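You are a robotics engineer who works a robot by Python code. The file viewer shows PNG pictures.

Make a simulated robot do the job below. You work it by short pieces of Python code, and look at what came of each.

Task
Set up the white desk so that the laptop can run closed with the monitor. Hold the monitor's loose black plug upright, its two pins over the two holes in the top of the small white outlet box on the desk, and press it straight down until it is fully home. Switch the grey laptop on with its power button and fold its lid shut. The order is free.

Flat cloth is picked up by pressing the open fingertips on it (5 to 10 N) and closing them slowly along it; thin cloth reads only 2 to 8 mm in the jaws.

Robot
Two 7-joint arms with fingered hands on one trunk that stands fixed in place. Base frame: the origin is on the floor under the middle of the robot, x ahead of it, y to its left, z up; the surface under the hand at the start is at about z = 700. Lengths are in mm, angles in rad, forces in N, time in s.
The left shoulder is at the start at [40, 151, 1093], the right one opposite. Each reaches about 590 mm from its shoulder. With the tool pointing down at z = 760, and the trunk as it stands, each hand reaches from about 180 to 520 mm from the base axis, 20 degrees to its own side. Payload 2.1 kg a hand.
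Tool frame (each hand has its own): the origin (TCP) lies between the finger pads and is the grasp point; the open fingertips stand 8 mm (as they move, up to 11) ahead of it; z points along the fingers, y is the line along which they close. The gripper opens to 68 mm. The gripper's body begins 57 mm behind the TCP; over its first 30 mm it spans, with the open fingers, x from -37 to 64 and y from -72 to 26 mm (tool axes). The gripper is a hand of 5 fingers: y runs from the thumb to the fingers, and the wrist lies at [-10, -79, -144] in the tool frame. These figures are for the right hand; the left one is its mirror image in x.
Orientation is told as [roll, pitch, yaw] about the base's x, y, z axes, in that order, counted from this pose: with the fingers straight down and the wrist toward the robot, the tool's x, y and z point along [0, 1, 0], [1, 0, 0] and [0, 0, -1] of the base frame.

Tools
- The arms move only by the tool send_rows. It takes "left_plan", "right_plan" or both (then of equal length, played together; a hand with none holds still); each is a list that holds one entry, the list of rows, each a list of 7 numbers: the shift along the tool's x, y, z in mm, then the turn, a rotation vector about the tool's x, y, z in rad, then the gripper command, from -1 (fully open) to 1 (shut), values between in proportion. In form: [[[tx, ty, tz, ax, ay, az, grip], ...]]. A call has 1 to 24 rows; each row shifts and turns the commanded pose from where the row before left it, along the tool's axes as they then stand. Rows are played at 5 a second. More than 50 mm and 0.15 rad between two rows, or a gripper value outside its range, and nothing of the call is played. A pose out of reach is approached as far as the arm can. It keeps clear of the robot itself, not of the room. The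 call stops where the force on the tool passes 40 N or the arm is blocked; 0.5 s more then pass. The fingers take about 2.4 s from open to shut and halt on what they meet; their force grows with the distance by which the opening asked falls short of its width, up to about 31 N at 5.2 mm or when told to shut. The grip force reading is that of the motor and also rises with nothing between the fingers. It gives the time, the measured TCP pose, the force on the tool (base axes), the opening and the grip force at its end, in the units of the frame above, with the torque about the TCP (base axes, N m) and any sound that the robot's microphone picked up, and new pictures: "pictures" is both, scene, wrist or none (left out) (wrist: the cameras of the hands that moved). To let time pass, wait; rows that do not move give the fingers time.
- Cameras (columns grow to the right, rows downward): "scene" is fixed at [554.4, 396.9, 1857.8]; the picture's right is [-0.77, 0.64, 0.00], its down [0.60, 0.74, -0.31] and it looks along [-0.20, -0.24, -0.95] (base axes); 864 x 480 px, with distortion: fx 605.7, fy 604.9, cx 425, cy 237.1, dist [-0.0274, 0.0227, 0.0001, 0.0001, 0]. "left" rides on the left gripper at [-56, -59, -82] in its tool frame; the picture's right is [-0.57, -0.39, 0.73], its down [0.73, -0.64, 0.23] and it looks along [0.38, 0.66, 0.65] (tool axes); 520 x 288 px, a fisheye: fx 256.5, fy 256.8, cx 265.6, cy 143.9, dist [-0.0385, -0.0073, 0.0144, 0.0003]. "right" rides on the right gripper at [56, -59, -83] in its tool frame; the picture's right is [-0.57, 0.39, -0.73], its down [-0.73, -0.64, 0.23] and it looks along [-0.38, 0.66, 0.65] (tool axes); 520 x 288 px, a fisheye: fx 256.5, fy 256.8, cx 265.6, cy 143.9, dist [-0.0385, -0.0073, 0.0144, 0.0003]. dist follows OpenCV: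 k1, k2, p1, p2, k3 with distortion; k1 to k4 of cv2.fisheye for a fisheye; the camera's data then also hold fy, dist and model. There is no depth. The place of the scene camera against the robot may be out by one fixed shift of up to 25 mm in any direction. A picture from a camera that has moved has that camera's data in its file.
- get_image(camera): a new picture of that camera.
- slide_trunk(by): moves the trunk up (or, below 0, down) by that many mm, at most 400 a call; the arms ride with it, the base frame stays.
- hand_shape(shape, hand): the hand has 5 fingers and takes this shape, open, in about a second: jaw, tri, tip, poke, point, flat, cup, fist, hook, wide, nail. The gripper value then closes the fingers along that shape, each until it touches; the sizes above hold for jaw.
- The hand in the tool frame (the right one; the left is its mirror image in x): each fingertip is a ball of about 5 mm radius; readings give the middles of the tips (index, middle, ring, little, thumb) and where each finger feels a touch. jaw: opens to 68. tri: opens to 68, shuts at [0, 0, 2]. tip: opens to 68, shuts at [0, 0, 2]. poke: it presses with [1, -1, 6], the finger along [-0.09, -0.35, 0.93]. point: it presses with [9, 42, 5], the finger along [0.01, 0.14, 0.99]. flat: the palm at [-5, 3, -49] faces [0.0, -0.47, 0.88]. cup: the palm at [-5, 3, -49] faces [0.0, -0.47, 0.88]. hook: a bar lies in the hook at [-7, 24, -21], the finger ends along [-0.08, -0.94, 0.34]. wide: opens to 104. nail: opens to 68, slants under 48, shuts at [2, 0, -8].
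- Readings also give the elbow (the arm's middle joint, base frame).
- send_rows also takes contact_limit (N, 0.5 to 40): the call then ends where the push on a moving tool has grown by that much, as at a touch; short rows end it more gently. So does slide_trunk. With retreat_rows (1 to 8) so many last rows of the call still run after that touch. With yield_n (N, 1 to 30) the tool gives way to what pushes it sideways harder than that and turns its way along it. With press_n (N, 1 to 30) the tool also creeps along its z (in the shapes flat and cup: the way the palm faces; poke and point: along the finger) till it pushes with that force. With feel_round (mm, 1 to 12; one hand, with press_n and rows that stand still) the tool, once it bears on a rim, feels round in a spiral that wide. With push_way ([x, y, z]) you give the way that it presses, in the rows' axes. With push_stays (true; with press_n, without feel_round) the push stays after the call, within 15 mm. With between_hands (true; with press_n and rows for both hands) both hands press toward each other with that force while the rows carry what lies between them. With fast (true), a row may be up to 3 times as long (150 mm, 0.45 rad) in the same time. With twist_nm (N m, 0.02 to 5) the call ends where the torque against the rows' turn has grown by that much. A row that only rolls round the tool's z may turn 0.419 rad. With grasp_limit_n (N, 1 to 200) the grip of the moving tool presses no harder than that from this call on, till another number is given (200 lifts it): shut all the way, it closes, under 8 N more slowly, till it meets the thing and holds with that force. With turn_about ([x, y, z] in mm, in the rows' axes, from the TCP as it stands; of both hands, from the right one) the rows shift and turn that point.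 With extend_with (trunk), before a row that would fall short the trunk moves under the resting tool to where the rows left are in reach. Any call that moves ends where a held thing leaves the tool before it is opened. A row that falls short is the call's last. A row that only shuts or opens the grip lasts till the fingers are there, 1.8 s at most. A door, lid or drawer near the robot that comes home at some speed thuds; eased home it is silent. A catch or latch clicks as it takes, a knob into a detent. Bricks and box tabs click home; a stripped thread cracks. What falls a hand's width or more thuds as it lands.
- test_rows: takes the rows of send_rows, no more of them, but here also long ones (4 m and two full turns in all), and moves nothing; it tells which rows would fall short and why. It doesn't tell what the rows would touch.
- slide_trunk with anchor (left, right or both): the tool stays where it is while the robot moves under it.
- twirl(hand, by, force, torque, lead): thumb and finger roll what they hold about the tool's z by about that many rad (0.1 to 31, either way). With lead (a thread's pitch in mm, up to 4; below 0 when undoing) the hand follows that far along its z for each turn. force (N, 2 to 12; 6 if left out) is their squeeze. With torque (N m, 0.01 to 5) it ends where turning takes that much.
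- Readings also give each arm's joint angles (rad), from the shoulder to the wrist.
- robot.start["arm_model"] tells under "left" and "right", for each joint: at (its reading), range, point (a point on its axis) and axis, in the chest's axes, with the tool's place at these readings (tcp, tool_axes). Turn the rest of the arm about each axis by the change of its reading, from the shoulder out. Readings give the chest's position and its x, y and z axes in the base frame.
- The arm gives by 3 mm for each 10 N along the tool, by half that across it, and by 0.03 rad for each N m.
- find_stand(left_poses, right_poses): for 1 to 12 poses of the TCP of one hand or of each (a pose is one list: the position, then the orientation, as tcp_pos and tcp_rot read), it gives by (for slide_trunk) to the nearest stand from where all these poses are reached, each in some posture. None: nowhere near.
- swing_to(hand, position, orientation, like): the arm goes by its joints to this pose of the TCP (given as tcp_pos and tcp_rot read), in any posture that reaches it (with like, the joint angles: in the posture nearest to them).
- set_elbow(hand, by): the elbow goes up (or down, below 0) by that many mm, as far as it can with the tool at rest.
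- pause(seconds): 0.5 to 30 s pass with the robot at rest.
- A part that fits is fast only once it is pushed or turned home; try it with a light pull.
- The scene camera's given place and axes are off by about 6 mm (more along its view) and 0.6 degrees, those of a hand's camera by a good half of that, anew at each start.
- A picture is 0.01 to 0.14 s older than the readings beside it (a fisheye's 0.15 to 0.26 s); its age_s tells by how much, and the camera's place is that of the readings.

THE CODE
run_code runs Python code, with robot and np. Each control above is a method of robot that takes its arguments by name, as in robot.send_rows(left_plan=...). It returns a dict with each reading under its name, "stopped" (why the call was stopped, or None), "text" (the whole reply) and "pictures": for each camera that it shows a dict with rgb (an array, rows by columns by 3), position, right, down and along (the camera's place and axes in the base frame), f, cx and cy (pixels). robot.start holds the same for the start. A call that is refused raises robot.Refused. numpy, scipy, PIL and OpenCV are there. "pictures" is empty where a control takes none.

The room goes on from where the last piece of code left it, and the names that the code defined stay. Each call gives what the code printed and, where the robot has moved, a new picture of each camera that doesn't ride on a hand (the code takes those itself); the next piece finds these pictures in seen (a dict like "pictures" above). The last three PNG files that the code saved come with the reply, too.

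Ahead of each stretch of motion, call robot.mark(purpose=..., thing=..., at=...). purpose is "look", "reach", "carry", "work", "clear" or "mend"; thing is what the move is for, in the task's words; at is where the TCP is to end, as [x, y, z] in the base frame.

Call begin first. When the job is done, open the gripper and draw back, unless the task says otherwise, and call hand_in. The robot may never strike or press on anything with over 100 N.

Request:
begin()

```text
The code runs in /workdir/runs/start0.
time_s: 0.0
left_tcp_pos: [241.9, 278.6, 1277.4]
left_tcp_rot: [0.0, 0.002, -0.001]
left_force: [-0.2, -0.5, -0.3]
left_ft_torque: [0.01, -0.02, -0.01]
left_finger_gap: 67.7
left_gripper_force: 0.2
left_shape: jaw
left_fingertips: [[-4.2, 38.5, 1.5], [7.2, 38.1, 3.3], [17.9, 39.7, 0.3], [27.7, 36.5, -11.8], [0.3, -38.7, 1.2]]
left_joint angles: [0.15, 2.29, 0.841, 1.204, 2.091, -1.861, 0.197]
left_elbow: [47.9, 301.9, 1251.3]
right_tcp_pos: [411.3, -46.8, 1210.7]
right_tcp_rot: [-0.001, 0.001, -0.001]
right_force: [0.2, 0.2, -1.0]
right_ft_torque: [0.02, -0.01, 0.01]
right_finger_gap: 67.9
right_gripper_force: 0.0
right_shape: jaw
right_fingertips: [[4.6, 37.8, 2.2], [-6.8, 38.6, 2.8], [-18.0, 39.6, 0.7], [-27.9, 36.7, -11.5], [-0.3, -38.9, 1.0]]
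right_joint angles: [2.065, 0.051, -0.723, 0.909, 0.799, -2.004, 0.569]
right_elbow: [231.2, -145.4, 1199.1]
trunk travel left (down, up): [-334.0, 570.0]
chest position: [24.1, 1.1, 1094.4]
chest axes: [[0.9955, -0.0005, -0.0945], [0.0004, 1.0, -0.0015], [0.0945, 0.0014, 0.9955]]
at 0 s; pictures: scene
```

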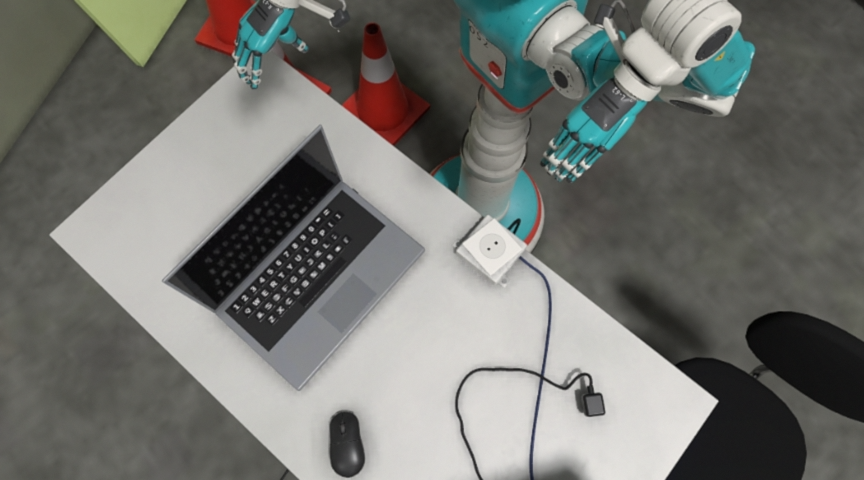

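```python
import numpy as np, cv2
from PIL import Image
print(robot.start.keys())
print(robot.start['arm_model'])
print(robot.start['text'])
for c in ['scene','left','right']:
    r=robot.get_image(camera=c)
    p=r['pictures'][c]
    print(c,{k:v for k,v in p.items() if k!='rgb'})
    im=Image.fromarray(p['rgb'])
    im=im.resize((im.width*2,im.height*2),Image.LANCZOS)
    im.save(c+'.png')
print([m for m in dir(robot) if not m.startswith('_')])
```

```text
dict_keys(['stopped', 'text', 'time_s', 'left_tcp_pos', 'left_tcp_rot', 'left_force', 'left_ft_torque', 'left_finger_gap', 'left_gripper_force', 'left_shape', 'left_fingertips', 'left_joint angles', 'left_elbow', 'right_tcp_pos', 'right_tcp_rot', 'right_force', 'right_ft_torque', 'right_finger_gap', 'right_gripper_force', 'right_shape', 'right_fingertips', 'right_joint angles', 'right_elbow', 'trunk travel left (down, up)', 'chest position', 'chest axes', 'pictures', 'arm_model'])
{'left': {'at': [0.14957, 2.29005, 0.84195, 1.20358, 2.09178, -1.8607, 0.19687], 'range': [[-1.15192, 2.96706], [-0.40143, 2.56563], [-2.56563, 2.56563], [0.03491, 2.51327], [-2.86234, 2.86234], [-2.00713, 2.00713], [-3.00197, 3.00197]], 'point': [[15.9, 90.1, 0.1], [15.9, 149.3, 0.2], [9.3, 198.5, 42.9], [8.4, 300.8, 159.3], [32.9, 310.9, 223.3], [101.3, 284.8, 339.3], [138.5, 284.9, 298.8]], 'axis': [[0.0001, -1.0, -0.0015], [0.9883, -0.0001, 0.1527], [0.1007, -0.7513, -0.6523], [0.8136, 0.4395, -0.3807], [-0.4984, 0.1899, -0.8459], [-0.1451, -0.9802, -0.1345], [-0.6767, -0.0008, 0.7363]], 'slides': [False, False, False, False, False, False, False], 'tcp': [194.1, 275.1, 203.8], 'tool_axes': [[0.0011, 1.0, 0.0021], [0.9953, -0.0013, 0.0973], [0.0973, 0.002, -0.9953]]}, 'right': {'at': [2.06455, 0.05149, -0.72222, 0.90949, 0.79954, -2.00294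, 0.56933], 'range': [[-1.15192, 2.96706], [-0.40143, 2.56563], [-2.56563, 2.56563], [0.03491, 2.51327], [-2.86234, 2.86234], [-2.00713, 2.00713], [-3.00197, 3.00197]], 'point': [[15.9, -93.3, -0.2], [15.9, -152.4, -0.2], [73.4, -155.9, 31.0], [199.3, -147.1, 121.0], [240.0, -126.9, 173.3], [278.4, -60.0, 286.6], [315.6, -59.9, 246.1]], 'axis': [[0.0001, -1.0, -0.0015], [0.4772, 0.0013, -0.8788], [0.8776, -0.052, 0.4765], [-0.3493, -0.7502, 0.5615], [0.28, 0.4883, 0.8265], [0.3976, -0.8426, 0.3631], [0.6762, 0.0017, -0.7367]], 'slides': [False, False, False, False, False, False, False], 'tcp': [371.1, -49.8, 151.1], 'tool_axes': [[-0.0006, 1.0, 0.0017], [0.9953, 0.0005, 0.0967], [0.0967, 0.0017, -0.9953]]}}
time_s: 0.0
left_tcp_pos: [241.9, 278.6, 1277.4]
left_tcp_rot: [0.0, 0.002, -0.001]
left_force: [-0.2, -0.5, -0.3]
left_ft_torque: [0.01, -0.02, -0.01]
left_finger_gap: 67.7
left_gripper_force: 0.2
left_shape: jaw
left_fingertips: [[-4.2, 38.5, 1.5], [7.2, 38.1, 3.3], [17.9, 39.7, 0.3], [27.7, 36.5, -11.8], [0.3, -38.7, 1.2]]
left_joint angles: [0.15, 2.29, 0.841, 1.204, 2.091, -1.861, 0.197]
left_elbow: [47.9, 301.9, 1251.3]
right_tcp_pos: [411.3, -46.8, 1210.7]
right_tcp_rot: [-0.001, 0.001, -0.001]
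right_force: [0.2, 0.2, -1.0]
right_ft_torque: [0.02, -0.01, 0.01]
right_finger_gap: 67.9
right_gripper_force: 0.0
right_shape: jaw
right_fingertips: [[4.6, 37.8, 2.2], [-6.8, 38.6, 2.8], [-18.0, 39.6, 0.7], [-27.9, 36.7, -11.5], [-0.3, -38.9, 1.0]]
right_joint angles: [2.065, 0.051, -0.723, 0.909, 0.799, -2.004, 0.569]
right_elbow: [231.2, -145.4, 1199.1]
trunk travel left (down, up): [-334.0, 570.0]
chest position: [24.1, 1.1, 1094.4]
chest axes: [[0.9955, -0.0005, -0.0945], [0.0004, 1.0, -0.0015], [0.0945, 0.0014, 0.9955]]
scene {'position': array([ 554.4,  396.9, 1857.8]), 'right': array([-0.7725,  0.6351,  0.    ]), 'down': array([ 0.6044,  0.7352, -0.307 ]), 'along': array([-0.195 , -0.2372, -0.9517]), 'f': 605.7, 'cx': 425.0, 'cy': 237.1, 'fy': 604.9, 'dist': array([-0.0274,  0.0227,  0.0001,  0.0001,  0.    ]), 'model': 'radial', 'age_s': 0.033}
left {'position': array([ 184.6,  224.1, 1360.3]), 'right': array([-0.3882, -0.5654, -0.7277]), 'down': array([-0.6387,  0.7343, -0.2299]), 'along': array([ 0.6644,  0.3755, -0.6462]), 'f': 256.5, 'cx': 265.6, 'cy': 143.9, 'fy': 256.8, 'dist': array([-0.0385, -0.0073,  0.0144,  0.0003]), 'model': 'fisheye', 'age_s': 0.199}
right {'position': array([ 354.7,    8.8, 1290.8]), 'right': array([ 0.388 , -0.5661,  0.7273]), 'down': array([-0.6399, -0.7334, -0.2295]), 'along': array([ 0.6633, -0.3763, -0.6468]), 'f': 256.5, 'cx': 265.6, 'cy': 143.9, 'fy': 256.8, 'dist': array([-0.0385, -0.0073,  0.0144,  0.0003]), 'model': 'fisheye', 'age_s': 0.162}
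['Refused', 'start']
at 0 s; pictures: scene.png, left.png, right.png
```

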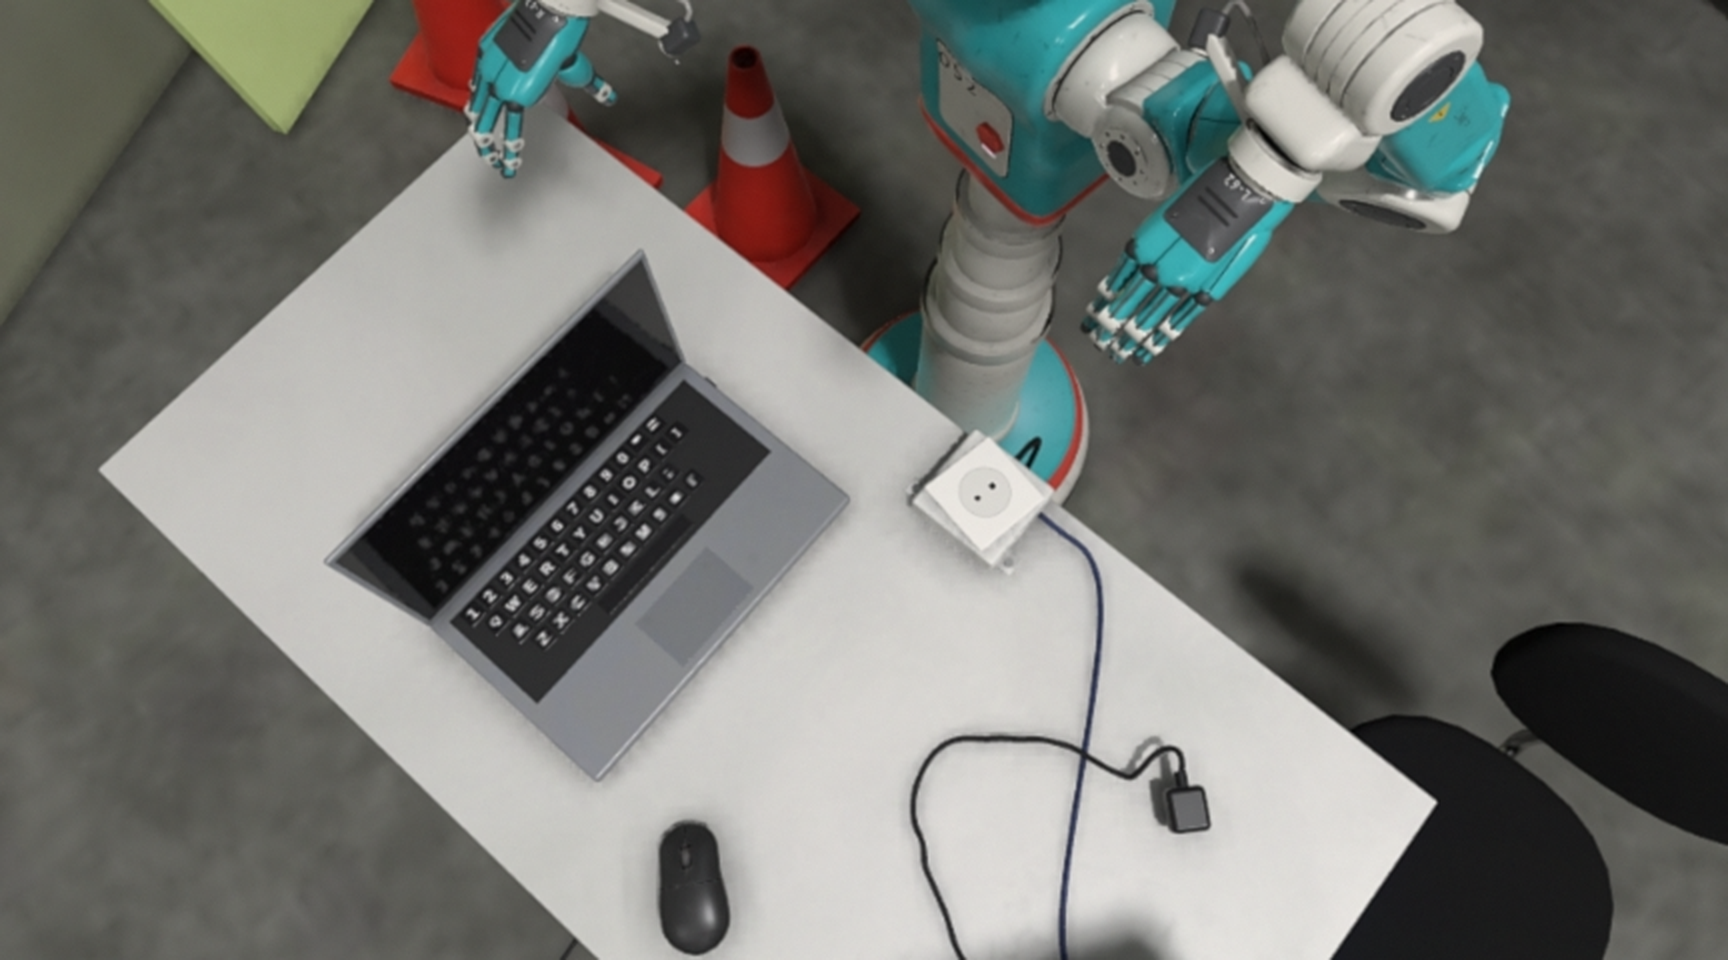

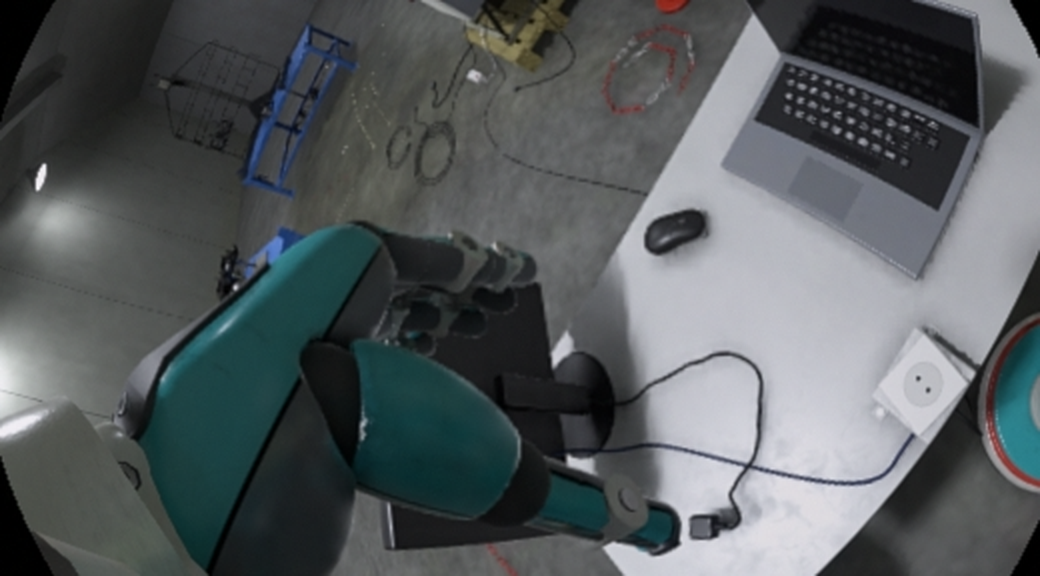

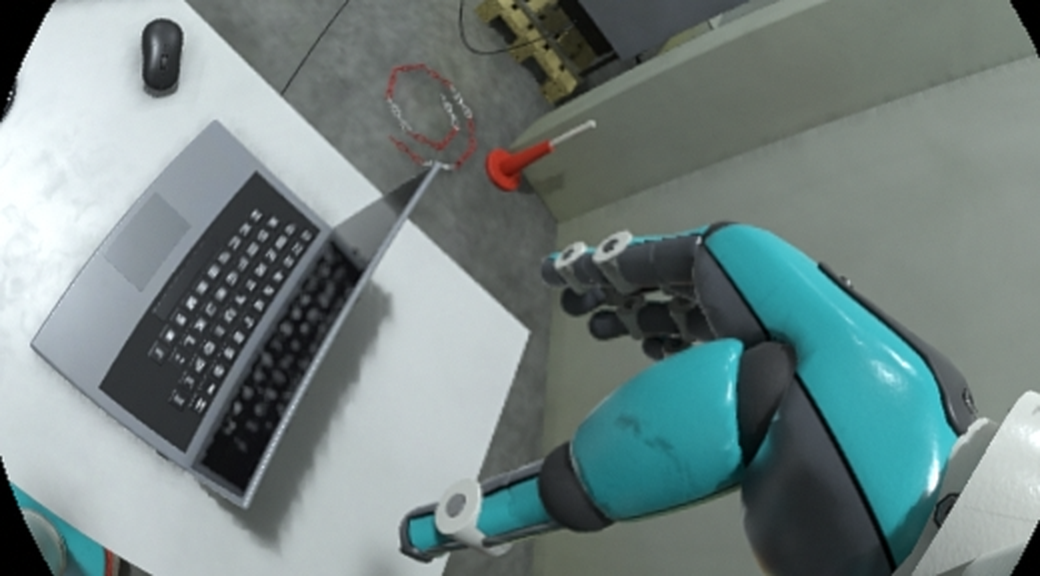

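```python
from scipy.spatial.transform import Rotation as Rot
def grab(c,n=1):
    ims=[]
    for i in range(n):
        p=robot.get_image(camera=c)['pictures'][c]
        ims.append(p['rgb'].astype(np.float32))
    p=dict(p); p['avg']=np.mean(ims,0)
    return p
def K(p): return np.array([[p['f'],0,p['cx']],[0,p['fy'],p['cy']],[0,0,1.]])
def Rc(p): return np.array([p['right'],p['down'],p['along']]).T
def ray(p,uv):
    uv=np.array(uv,float).reshape(1,1,2)
    if p['model']=='fisheye': n=cv2.fisheye.undistortPoints(uv,K(p),np.array(p['dist'],float))
    else: n=cv2.undistortPoints(uv,K(p),np.array(p['dist'],float))
    d=Rc(p)@np.array([n[0,0,0],n[0,0,1],1.]); return np.array(p['position'],float),d/np.linalg.norm(d)
def onz(p,uv,z):
    o,d=ray(p,uv); return o+d*(z-o[2])/d[2]
def proj(p,X):
    X=np.atleast_2d(np.array(X,float)); c=(X-p['position'])@Rc(p)
    if p['model']=='fisheye':
        r=np.hypot(c[:,0],c[:,1]); th=np.arctan2(r,c[:,2]); k=p['dist']
        td=th*(1+k[0]*th**2+k[1]*th**4+k[2]*th**6+k[3]*th**8)
        return np.stack([p['f']*td*c[:,0]/r+p['cx'],p['fy']*td*c[:,1]/r+p['cy']],1)
    uv,_=cv2.projectPoints(c,np.zeros(3),np.zeros(3),K(p),np.array(p['dist'],float)); return uv[:,0]
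def tri(*obs):
    A=np.zeros((3,3));b=np.zeros(3);rs=[]
    for p,uv in obs:
        o,d=ray(p,uv);M=np.eye(3)-np.outer(d,d);A+=M;b+=M@o;rs.append((o,M))
    X=np.linalg.solve(A,b); return X,[round(float(np.linalg.norm(M@(X-o))),1) for o,M in rs]
def crop(p,x0,y0,x1,y1,s,name,gamma=1.0,grid=10,pts=None):
    a=p.get('avg',p['rgb']).astype(np.float32)
    a=255*(a/255)**gamma
    c=cv2.resize(a[y0:y1,x0:x1],None,fx=s,fy=s,interpolation=cv2.INTER_CUBIC)
    c=np.clip(c,0,255).astype(np.uint8).copy()
    if grid:
        for x in range((x0+grid-1)//grid*grid,x1,grid):
            X=int((x-x0+0.5)*s); cv2.line(c,(X,0),(X,8),(255,255,0),1); cv2.putText(c,str(x),(X-12,20),0,0.4,(255,60,0),1)
        for y in range((y0+grid-1)//grid*grid,y1,grid):
            Y=int((y-y0+0.5)*s); cv2.line(c,(0,Y),(8,Y),(255,255,0),1); cv2.putText(c,str(y),(10,Y+4),0,0.4,(255,60,0),1)
    if pts is not None:
        for u,v in pts: cv2.circle(c,(int((u-x0+0.5)*s),int((v-y0+0.5)*s)),2,(255,0,0),-1)
    Image.fromarray(c).save(name)
np.set_printoptions(precision=3,suppress=True)
S0=grab('scene',12);L0=grab('left',12);R0=grab('right',12)
crop(S0,555,360,625,430,13,'a.png',0.6)
crop(S0,445,205,535,295,10,'b.png',2.0)
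crop(S0,325,165,395,225,13,'c.png',0.8)
```

```text
at 0 s; pictures: a.png, b.png, c.png
```

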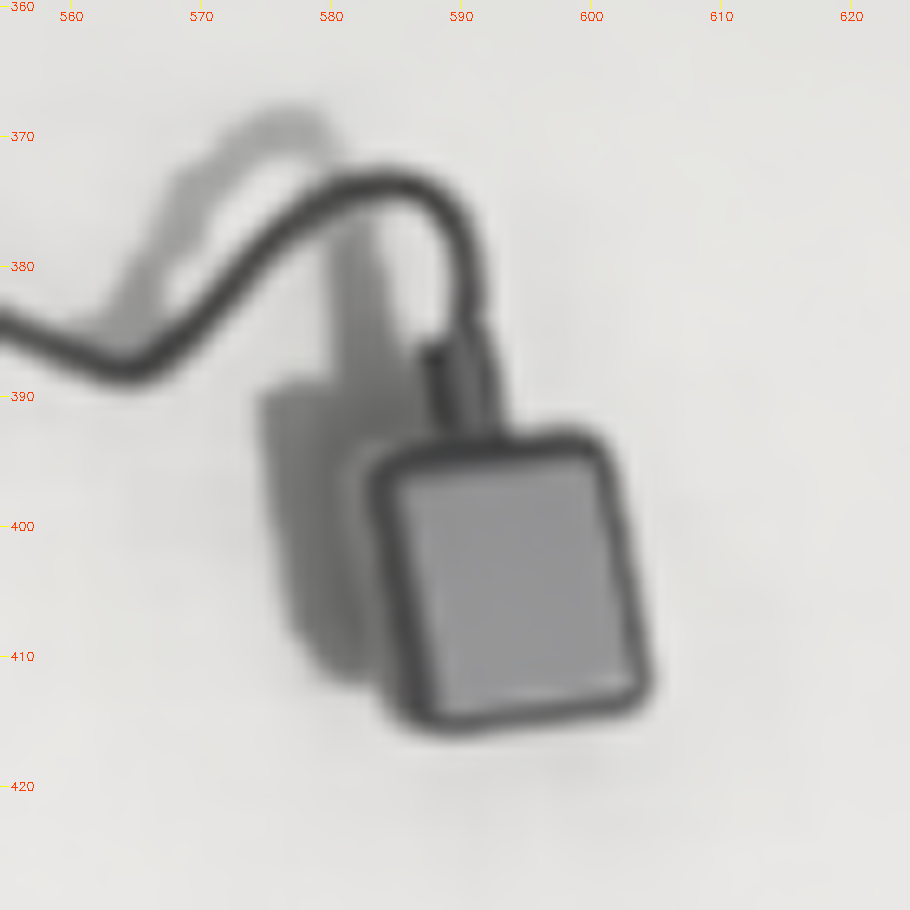

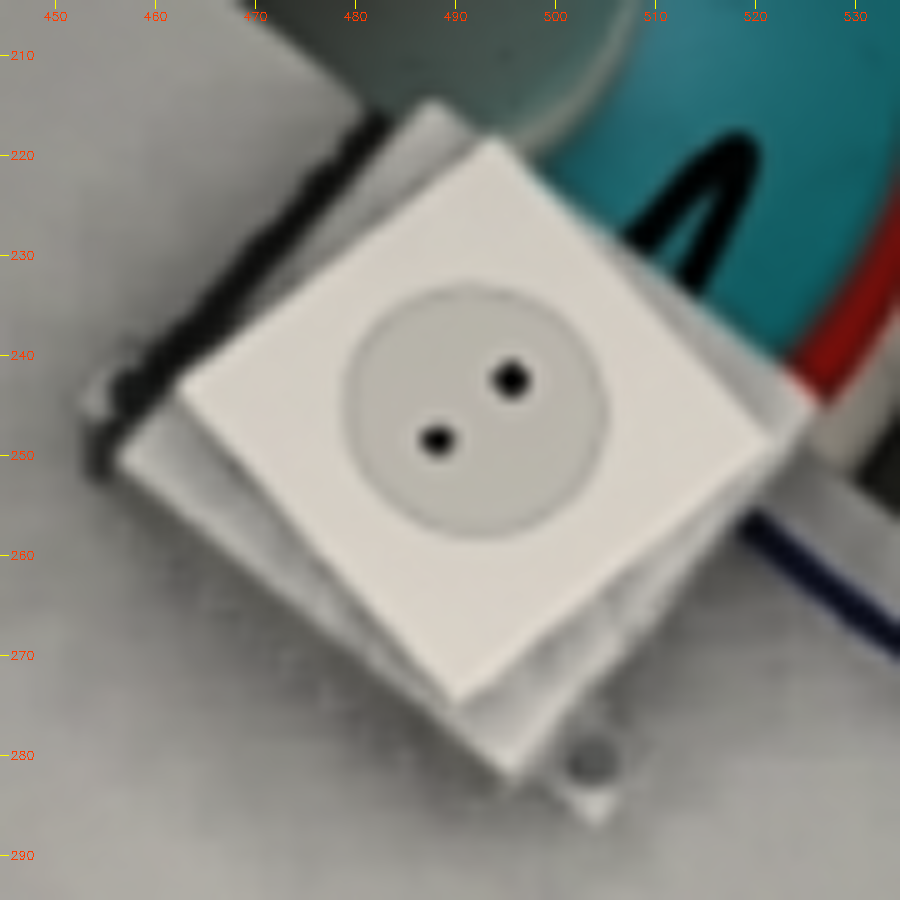

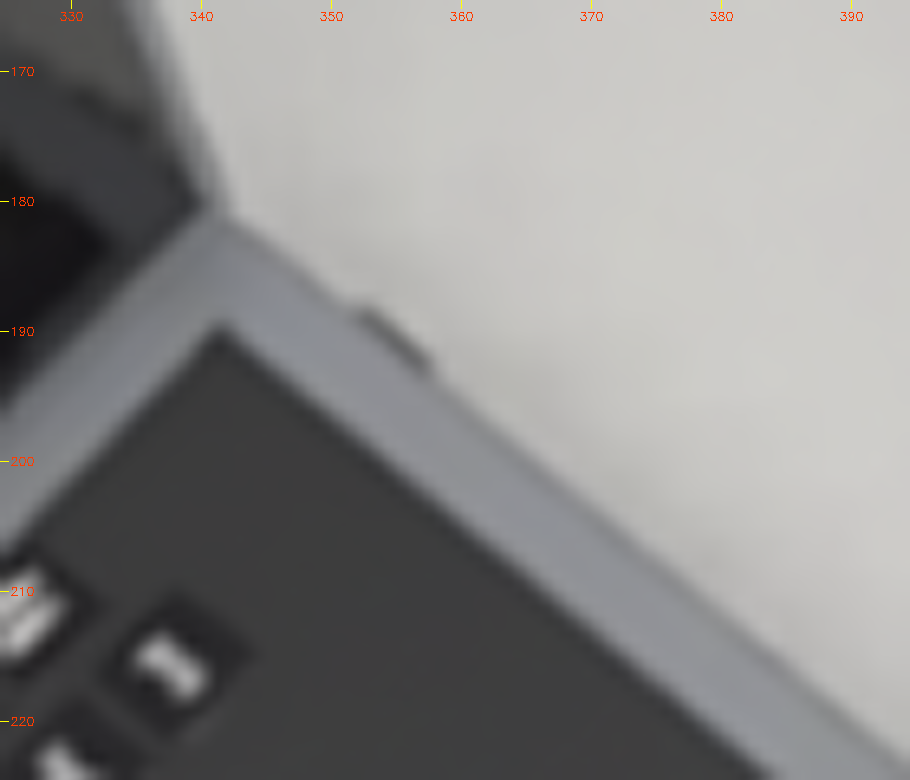

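```python
crop(L0,330,235,390,285,15,'a.png',0.6)
crop(L0,425,150,500,230,12,'b.png',1.5)
crop(L0,350,0,520,150,6,'c.png',0.8)
```

```text
at 0 s; pictures: a.png, b.png, c.png
```

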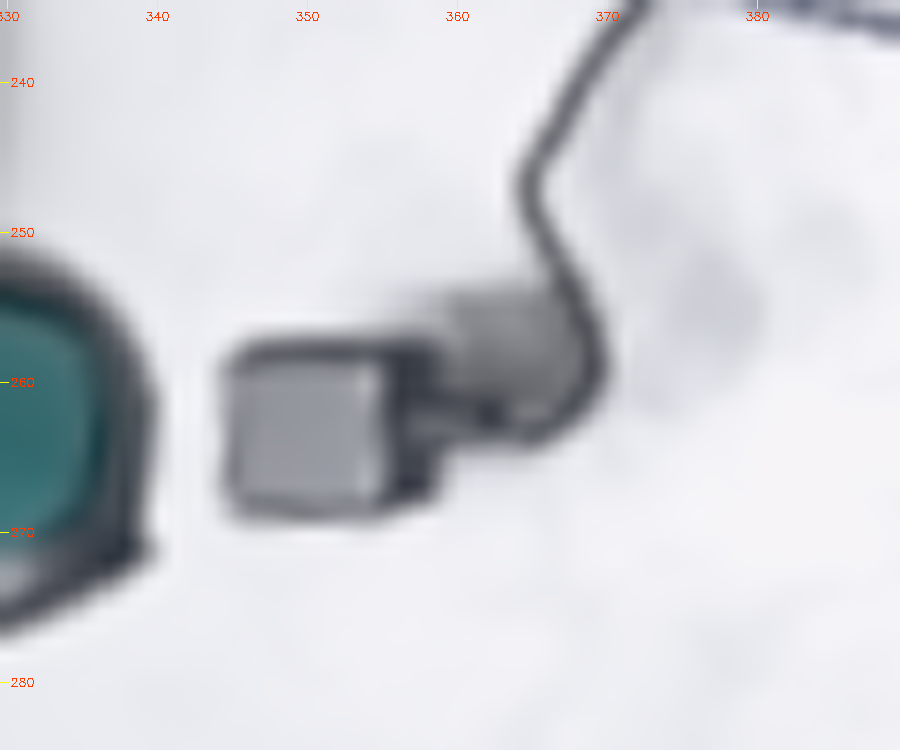

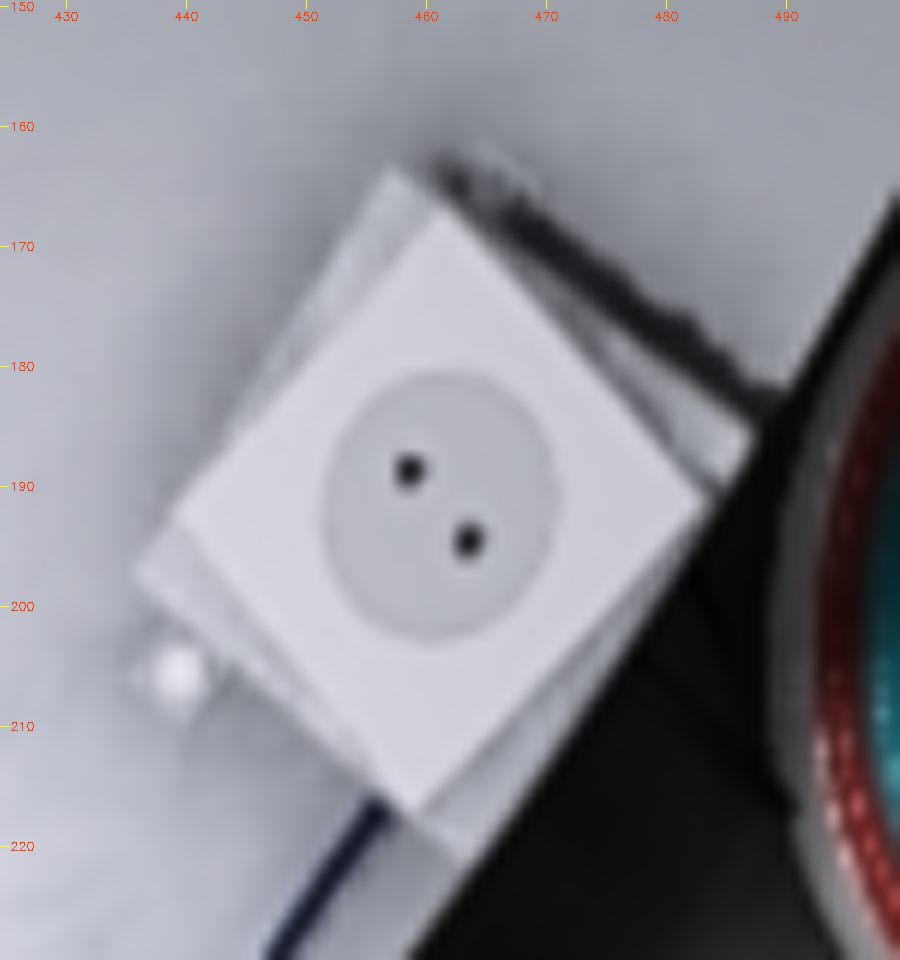

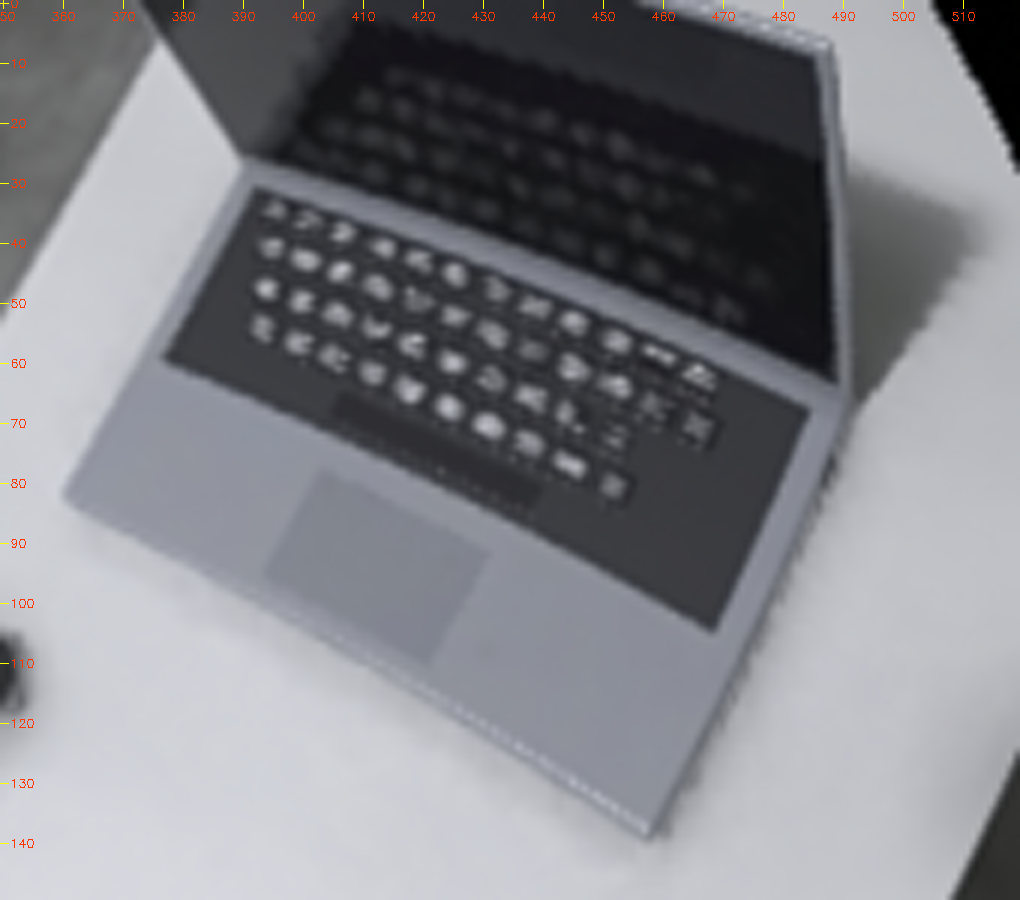

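```python
crop(R0,0,50,240,288,4,'a.png',0.8)
crop(R0,55,200,135,270,12,'b.png',0.8)
crop(S0,150,115,440,400,4,'c.png',0.8)
```

```text
at 0 s; pictures: a.png, b.png, c.png
```

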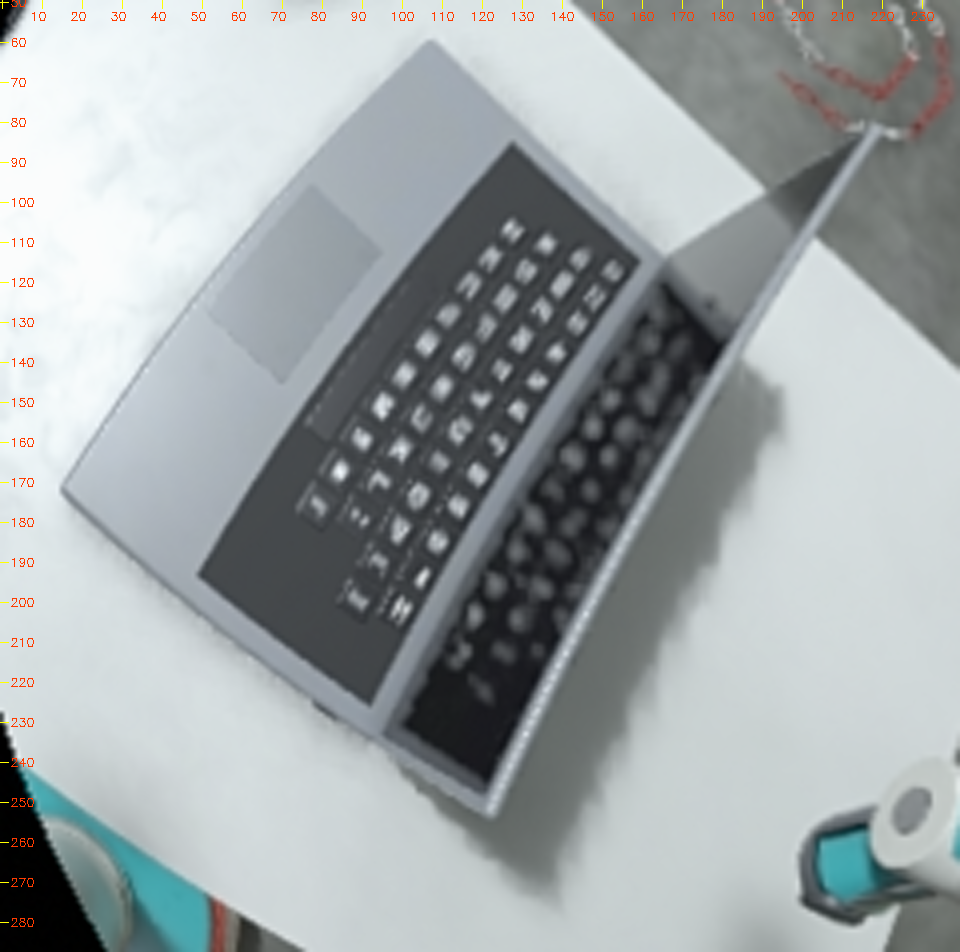

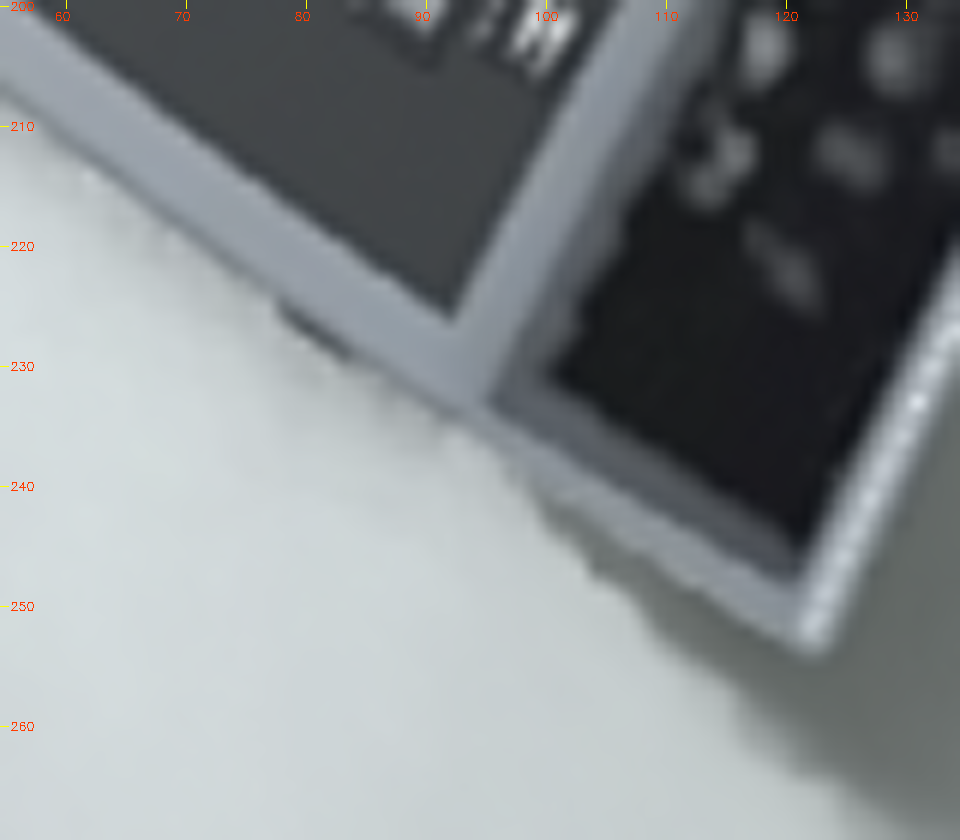

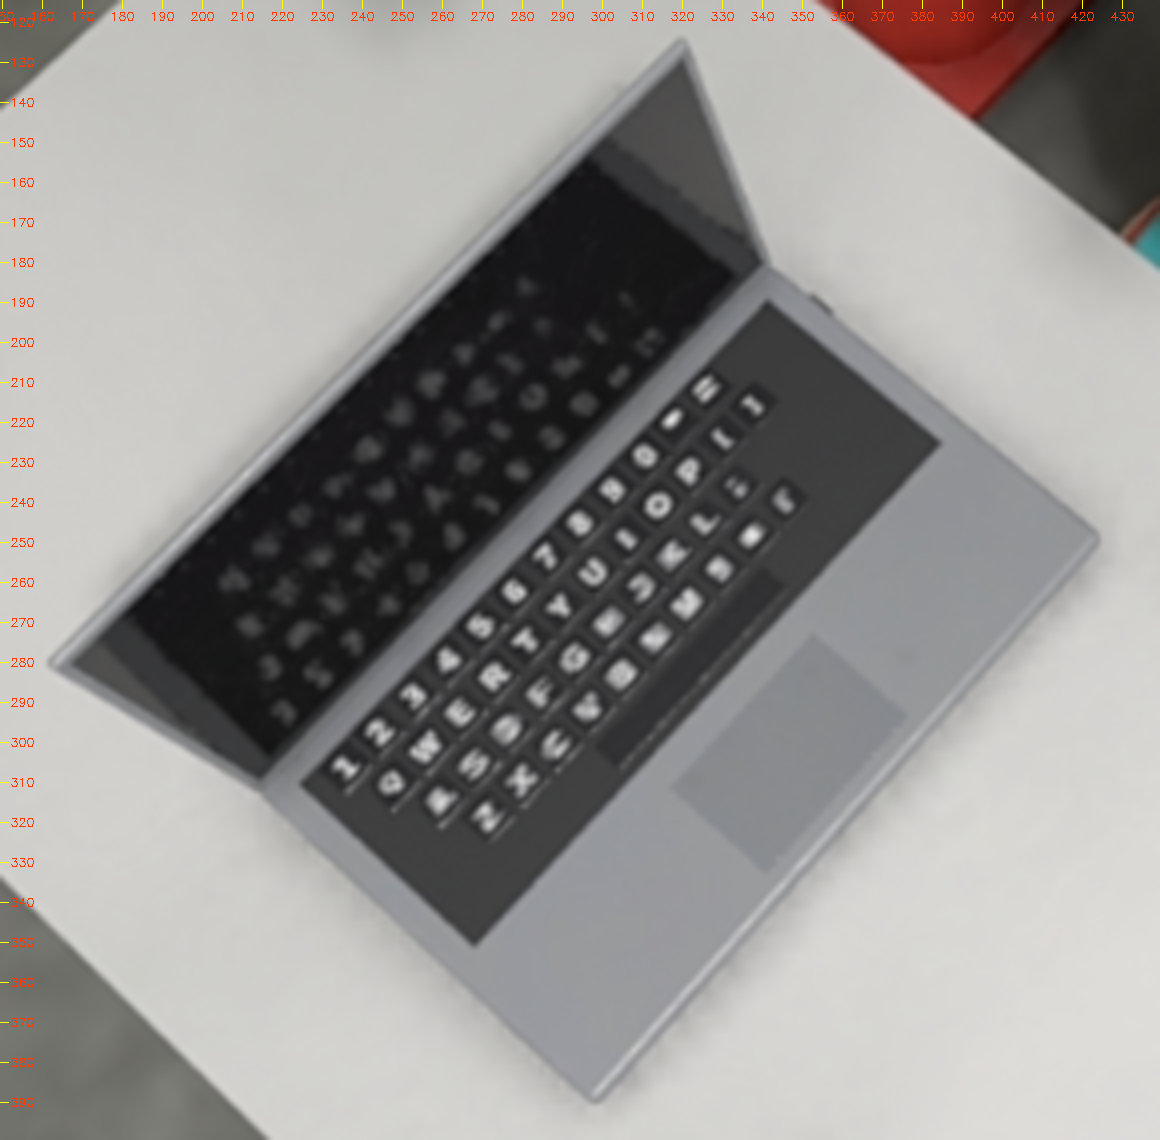

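```python
from scipy.optimize import least_squares
obs={
'kb_hn':dict(S=(341.3,189.2),L=(484.4,67.6),R=(92.3,226.3)),
'kb_fn':dict(S=(384.9,225.3),L=(468.8,105),R=(48.6,193.3)),
'kb_hf':dict(S=(224.4,310.2),L=(391.7,30.3),R=(159.6,114.6)),
'kb_ff':dict(S=(268,351.2),L=(376.4,59.2),R=(127.8,84.8)),
'b_fn':dict(S=(424.6,249),L=(458,138.7),R=(14.6,171.5)),
'b_ff':dict(S=(298.0,389.6),L=(359.8,82),R=(107.3,59)),
'lid_n':dict(S=(320.2,123.8),L=(487.7,6.8),R=(122.5,253.5)),
'lid_f':dict(S=(161.5,280),R=(218.5,80)),
'h1':dict(S=(495.6,242.4),L=(463.5,194.5)),
'h2':dict(S=(488.2,248.5),L=(458.6,188.7)),
'o1':dict(S=(493.7,218.2),L=(483.3,191)),
'o2':dict(S=(522,248.5),L=(459,217)),
'o3':dict(S=(490.2,275.2),L=(439,192.3)),
'o4':dict(S=(462,243.5),L=(461.5,166.7)),
'plug':dict(S=(594.2,404.2),L=(350,263.2)),
'btn':dict(S=(355,190.6),R=(80.4,227.5)),
'cross':dict(S=(542.3,376.5),L=(374,232.3)),
}
cams={'S':S0,'L':L0,'R':R0}
for k,o in obs.items(): print(k,*tri(*[(cams[c],uv) for c,uv in o.items()]))
def adj(p,x):
    q=dict(p); R=Rc(p); U,_,Vt=np.linalg.svd(R); R=U@Vt
    q['position']=np.array(p['position'])+R@x[:3]; R=R@Rot.from_rotvec(x[3:6]).as_matrix()
    q['right'],q['down'],q['along']=R.T; return q
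def ba(obs,cams,extra=None,verbose=True):
    names=list(obs); X0=np.array([tri(*[(cams[c],uv) for c,uv in obs[k].items()])[0] for k in names])
    def f(x):
        d={'S':x[0:6],'L':x[6:12],'R':x[12:18]}
        cc={c:adj(p,d[c[0]]) for c,p in cams.items()}
        X=dict(zip(names,x[18:].reshape(-1,3))); r=[]
        for k in names:
            for c,uv in obs[k].items(): r+=list((proj(cc[c],X[k])[0]-uv)/0.4)
        r+=list(x[0:3]/10)+list(x[3:6]/0.007)+list(x[6:9]/2.2)+list(x[9:12]/0.004)+list(x[12:15]/2.2)+list(x[15:18]/0.004)
        for g in (['kb_hn','kb_fn','kb_hf','kb_ff'],['o1','o2','o3','o4','h1','h2']):
            z=np.array([X[k][2] for k in g]); r+=list((z-z.mean())/0.4)
        if extra: r+=extra(X,cc)
        return np.array(r)
    s=least_squares(f,np.r_[np.zeros(18),X0.ravel()],x_scale=np.r_[([1]*3+[.002]*3)*3,np.ones(X0.size)],loss='soft_l1',f_scale=2)
    x=s.x; X=dict(zip(names,x[18:].reshape(-1,3)))
    if verbose:
        print('cost',s.cost,len(s.fun)); print(x[:18].reshape(3,6))
        for k in names: print(k,X[k].round(1))
    return {'S':x[0:6],'L':x[6:12],'R':x[12:18]},X
D,X=ba(obs,cams)
Sa=adj(S0,D['S'])
for uv in [(50,234.5),(718,401),(430,173),(665,479),(298,479),(346,443)]: print(uv,onz(Sa,uv,700))
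```

```text
kb_hn [384.359 -71.54  714.241] [4.6, 2.4, 3.3]
kb_fn [363.457  45.599 715.936] [4.4, 1.5, 3.0]
kb_hf [708.315 -14.896 713.11 ] [4.2, 1.6, 4.3]
kb_ff [688.395 101.067 712.817] [3.3, 0.6, 3.3]
b_fn [333.648 132.515 714.024] [3.4, 1.4, 2.1]
b_ff [686.032 193.713 711.634] [3.4, 1.1, 2.9]
lid_n [373.012 -98.025 935.11 ] [5.4, 2.9, 3.5]
lid_f [727.595 -34.778 936.508] [5.7, 5.7]
h1 [226.345 215.917 741.9  ] [2.4, 2.4]
h2 [245.18  215.881 740.534] [2.4, 2.4]
o1 [195.238 175.512 738.029] [2.3, 2.3]
o2 [195.894 257.072 743.892] [1.8, 1.8]
o3 [276.063 257.206 735.595] [2.0, 2.0]
o4 [276.438 175.446 735.141] [2.7, 2.7]
plug [291.338 552.89  740.362] [0.1, 0.1]
btn [363.482 -53.135 714.741] [4.1, 4.1]
cross [323.618 459.647 708.323] [0.1, 0.1]
cost 12.582000432899036 110
[[ 6.109 11.344  7.588  0.007 -0.     0.004]
 [ 0.005  0.056 -0.906 -0.002  0.     0.002]
 [ 0.269 -0.267  0.53   0.001  0.     0.001]]
kb_hn [382.6 -69.4 713. ]
kb_fn [362.3  47.8 713. ]
kb_hf [705.1 -12.5 713.1]
kb_ff [685.6 103.5 713.1]
b_fn [332.7 135.  708.7]
b_ff [683.4 195.7 712.2]
lid_n [371.5 -95.5 933.7]
lid_f [724.  -30.9 937.8]
h1 [223.5 218.5 732.6]
h2 [242.7 218.6 732.6]
o1 [192.8 178.5 732.6]
o2 [192.7 260.1 732.6]
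o3 [274.4 260.5 732.6]
o4 [274.4 178.6 732.6]
plug [290.3 556.4 736.3]
btn [361.5 -52.1 704.9]
cross [322.  463.2 704. ]
(50, 234.5) [ 892.663 -371.553  700.   ]
(718, 401) [102.26  703.405 700.   ]
(430, 173) [217.567  13.484 700.   ]
(665, 479) [275.39 733.59 700.  ]
(298, 479) [775.499 318.858 700.   ]
(346, 443) [673.022 324.686 700.   ]
at 0 s; pictures: none, as the robot has not moved
```

```python
B0=np.array([[0,1,0],[1,0,0],[0,0,-1.]]).T
def Rof(rpy): return Rot.from_euler('xyz',rpy).as_matrix()@B0
def rpyof(R): return Rot.from_matrix(R@B0.T).as_euler('xyz')
AM=robot.start['arm_model']
def fk(hand,q):
    m=AM[hand]; R=np.eye(3); t=np.zeros(3); pts=[]
    for i in range(7):
        p=np.array(m['point'][i]); a=np.array(m['axis'][i]); a=a/np.linalg.norm(a)
        pts.append(R@p+t)
        Ri=Rot.from_rotvec(a*(q[i]-m['at'][i])).as_matrix()
        t=R@(p-Ri@p)+t; R=R@Ri
    return R@np.array(m['tcp'])+t, R@np.array(m['tool_axes']).T, np.array(pts)
CP=np.array(robot.start['chest position']); CA=np.array(robot.start['chest axes']).T
for h in ['left','right']:
    p,R,pts=fk(h,robot.start[h+'_joint angles']); print(CA@p+CP, rpyof(CA@R))
# plug outline
for uv in [(583,394.5),(601,392.3),(605,413.5),(586,416.5),(590.8,392),(589.3,385.5)]: print(uv,onz(Sa,uv,738))
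Ra=adj(R0,D['R']); La=adj(L0,D['L'])
print('lid shadow',onz(Ra,(140,277),700),onz(Ra,(198,152),700))
print('monitor foot',[onz(La,uv,705).round() for uv in [(290,176),(308,203),(293,228)]])
for z in (900,1000,1100): print('mon top',z,[onz(La,uv,z).round() for uv in [(270,142),(194,274),(283,230)]])
def toolR(yaw,roll=0,pitch=0):
    # yaw of tool y; roll about the pinch axis; pitch about base y after yaw
    return Rof([np.radians(roll),np.radians(pitch),np.radians(yaw)])
for yaw,roll,pitch in [(-28,0,0),(-28,15,0),(-28,25,0),(-28,35,0),(-28,45,0),(-28,25,-15),(62,0,0),(152,0,0),(152,-30,0)]:
    r=robot.find_stand(left_poses=[[290,556,728]+list(rpyof(toolR(yaw,roll,pitch)))])
    print(yaw,roll,pitch,r['text'])
```

```text
[ 236.657  276.602 1278.402] [ 0.001 -0.002 -0.   ]
[ 407.674  -48.729 1209.775] [-0.001 -0.002 -0.001]
(583, 394.5) [294.405 531.344 738.   ]
(601, 392.3) [267.017 549.18  738.   ]
(605, 413.5) [287.303 579.745 738.   ]
(586, 416.5) [316.693 561.902 738.   ]
(590.8, 392) [280.662 537.139 738.   ]
(589.3, 385.5) [274.778 527.291 738.   ]
lid shadow [ 361.282 -231.422  700.   ] [ 728.984 -162.335  700.   ]
monitor foot [array([663., 589., 705.]), array([538., 586., 705.]), array([510., 684., 705.])]
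mon top 900 [array([647., 477., 900.]), array([ 535., 1056.,  900.]), array([427., 576., 900.])]
mon top 1000 [array([ 547.,  422., 1000.]), array([ 459.,  875., 1000.]), array([ 375.,  500., 1000.])]
mon top 1100 [array([ 446.,  367., 1100.]), array([ 383.,  695., 1100.]), array([ 322.,  423., 1100.])]
-28 0 0 by: None
-28 15 0 by: None
-28 25 0 by: None
-28 35 0 by: -200.0
-28 45 0 by: -300.0
-28 25 -15 by: None
62 0 0 by: -200.0
152 0 0 by: None
152 -30 0 by: -300.0
at 0 s; pictures: scene
```

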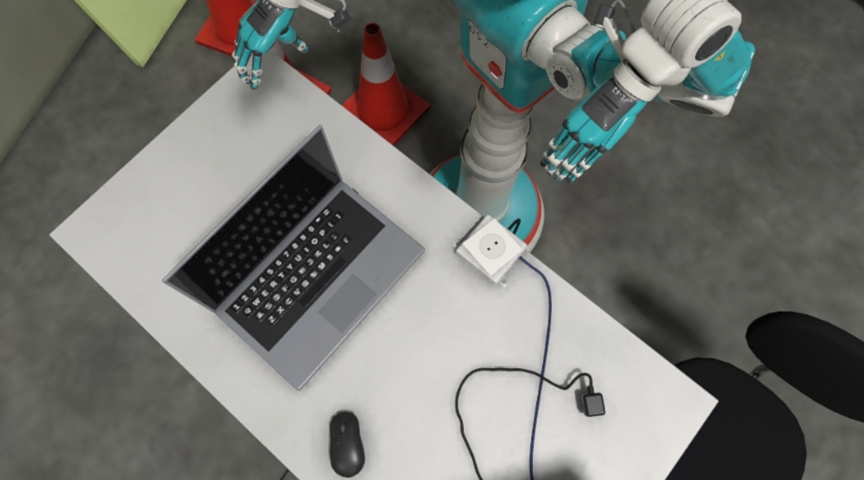

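```python
def ik(hand,P,R,dz=0,q0=None,w=0.5):
    m=AM[hand]; lo,hi=np.array(m['range']).T
    q0=np.clip(np.array(m['at'] if q0 is None else q0),lo+1e-3,hi-1e-3)
    cp=CP+[4,2,dz]
    def f(q):
        p,Rr,_=fk(hand,q)
        return np.r_[CA@p+cp-P,200*Rot.from_matrix((CA@Rr)@R.T).as_rotvec(),w*(q-q0)]
    s=least_squares(f,q0,bounds=(lo,hi)); _,_,pts=fk(hand,s.x)
    return s.x,np.linalg.norm(s.fun[:6]),CA@pts[3]+cp,CA@pts[5]+cp
for roll in (30,33,36,39,42):
    R=toolR(-33,roll)
    out=[]
    for dz in (-180,-200,-220,-240):
        q,e,el,wr=ik('left',np.array([290,556,724]),R,dz)
        out.append((dz,round(e,1),round(q[3],2),round(np.linalg.norm(wr-[44,152,1093+dz]))))
    print(roll,out,robot.find_stand(left_poses=[[290,556,724]+list(rpyof(R))])['text'])
print(q,el,wr)
for yaw in (0,-90,90):
  for dz in (-220,-150,-100,-50,0):
    q2,e,el,wr=ik('left',np.array([233,218,745]),toolR(yaw,38),dz,q)
    print(yaw,dz,q2,round(e,1),el.round(),wr.round())
  print(robot.find_stand(left_poses=[[233,218,745]+list(rpyof(toolR(yaw,38)))])['text'])
crop(L0,170,120,350,288,5,'a.png',0.5)
```

```text
30 [(-180, np.float64(0.6), np.float64(0.26), 423), (-200, np.float64(0.1), np.float64(0.42), 422), (-220, np.float64(0.1), np.float64(0.48), 420), (-240, np.float64(0.1), np.float64(0.5), 420)] by: None
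33 [(-180, np.float64(0.0), np.float64(0.56), 418), (-200, np.float64(0.0), np.float64(0.63), 416), (-220, np.float64(0.0), np.float64(0.66), 414), (-240, np.float64(0.0), np.float64(0.68), 413)] by: None
36 [(-180, np.float64(0.0), np.float64(0.7), 412), (-200, np.float64(0.0), np.float64(0.75), 410), (-220, np.float64(0.0), np.float64(0.78), 408), (-240, np.float64(0.0), np.float64(0.8), 407)] by: -300.0
39 [(-180, np.float64(0.0), np.float64(0.8), 407), (-200, np.float64(0.0), np.float64(0.85), 404), (-220, np.float64(0.0), np.float64(0.88), 402), (-240, np.float64(0.0), np.float64(0.89), 401)] by: -300.0
42 [(-180, np.float64(0.0), np.float64(0.88), 402), (-200, np.float64(0.0), np.float64(0.93), 399), (-220, np.float64(0.0), np.float64(0.96), 397), (-240, np.float64(0.0), np.float64(0.97), 395)] by: -300.0
[-0.135  1.281  0.742  0.974  1.632 -1.061 -1.721] [ 51.99  366.556 803.951] [175.212 524.578 837.603]
0 -220 [-0.85   2.309  0.873  2.513  1.137 -1.763  1.41 ] 53.6 [184. 301. 955.] [220. 119. 870.]
0 -150 [ 1.58   0.903 -2.109  2.513  0.511 -2.007  1.471] 37.1 [195. 310. 918.] [191. 120. 846.]
0 -100 [-0.373 -0.097 -0.072  2.513 -0.657 -1.312 -0.328] 8.3 [-30. 130. 787.] [160. 134. 858.]
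0 -50 [-0.446 -0.401  0.129  2.347 -0.588 -0.892 -0.512] 0.0 [-38.  70. 856.] [154. 137. 864.]
0 0 [-0.425 -0.401  0.201  2.098 -0.641 -0.674 -0.386] 0.0 [-34.  72. 904.] [154. 137. 864.]
by: 0.0
-90 -220 [-0.517  0.844  0.972  2.502  1.789 -1.361 -1.381] 0.0 [-18. 330. 759.] [152. 297. 865.]
-90 -150 [-0.682  0.748  0.734  2.417  1.612 -1.149 -1.656] 0.0 [-46. 314. 824.] [152. 297. 865.]
-90 -100 [-0.715  0.743  0.535  2.282  1.55  -0.985 -1.836] 0.0 [-50. 310. 872.] [152. 297. 865.]
-90 -50 [-0.656  0.727  0.336  2.097  1.542 -0.87  -2.023] 0.0 [-45. 304. 911.] [152. 297. 865.]
-90 0 [-0.535  0.641  0.193  1.865  1.557 -0.85  -2.237] 0.0 [-37. 287. 939.] [152. 297. 865.]
by: 0.0
90 -220 [-0.758  2.566  0.571  1.999  2.059 -1.781  2.288] 0.0 [201. 260. 983.] [314. 139. 864.]
90 -150 [-1.052  2.566  0.607  1.93   1.9   -1.67   2.389] 0.0 [ 227.  259. 1003.] [314. 139. 864.]
90 -100 [ 1.493  0.782 -1.936  1.814  1.51  -2.007  2.453] 0.0 [212. 289. 955.] [314. 139. 864.]
90 -50 [ 1.209  0.732 -1.758  1.641  1.293 -2.007  2.376] 0.0 [203. 280. 960.] [314. 139. 864.]
90 0 [ 0.921  0.632 -1.509  1.403  1.01  -2.007  2.227] 0.0 [186. 261. 965.] [314. 139. 864.]
by: -100.0
at 0 s; pictures: scene, a.png
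```

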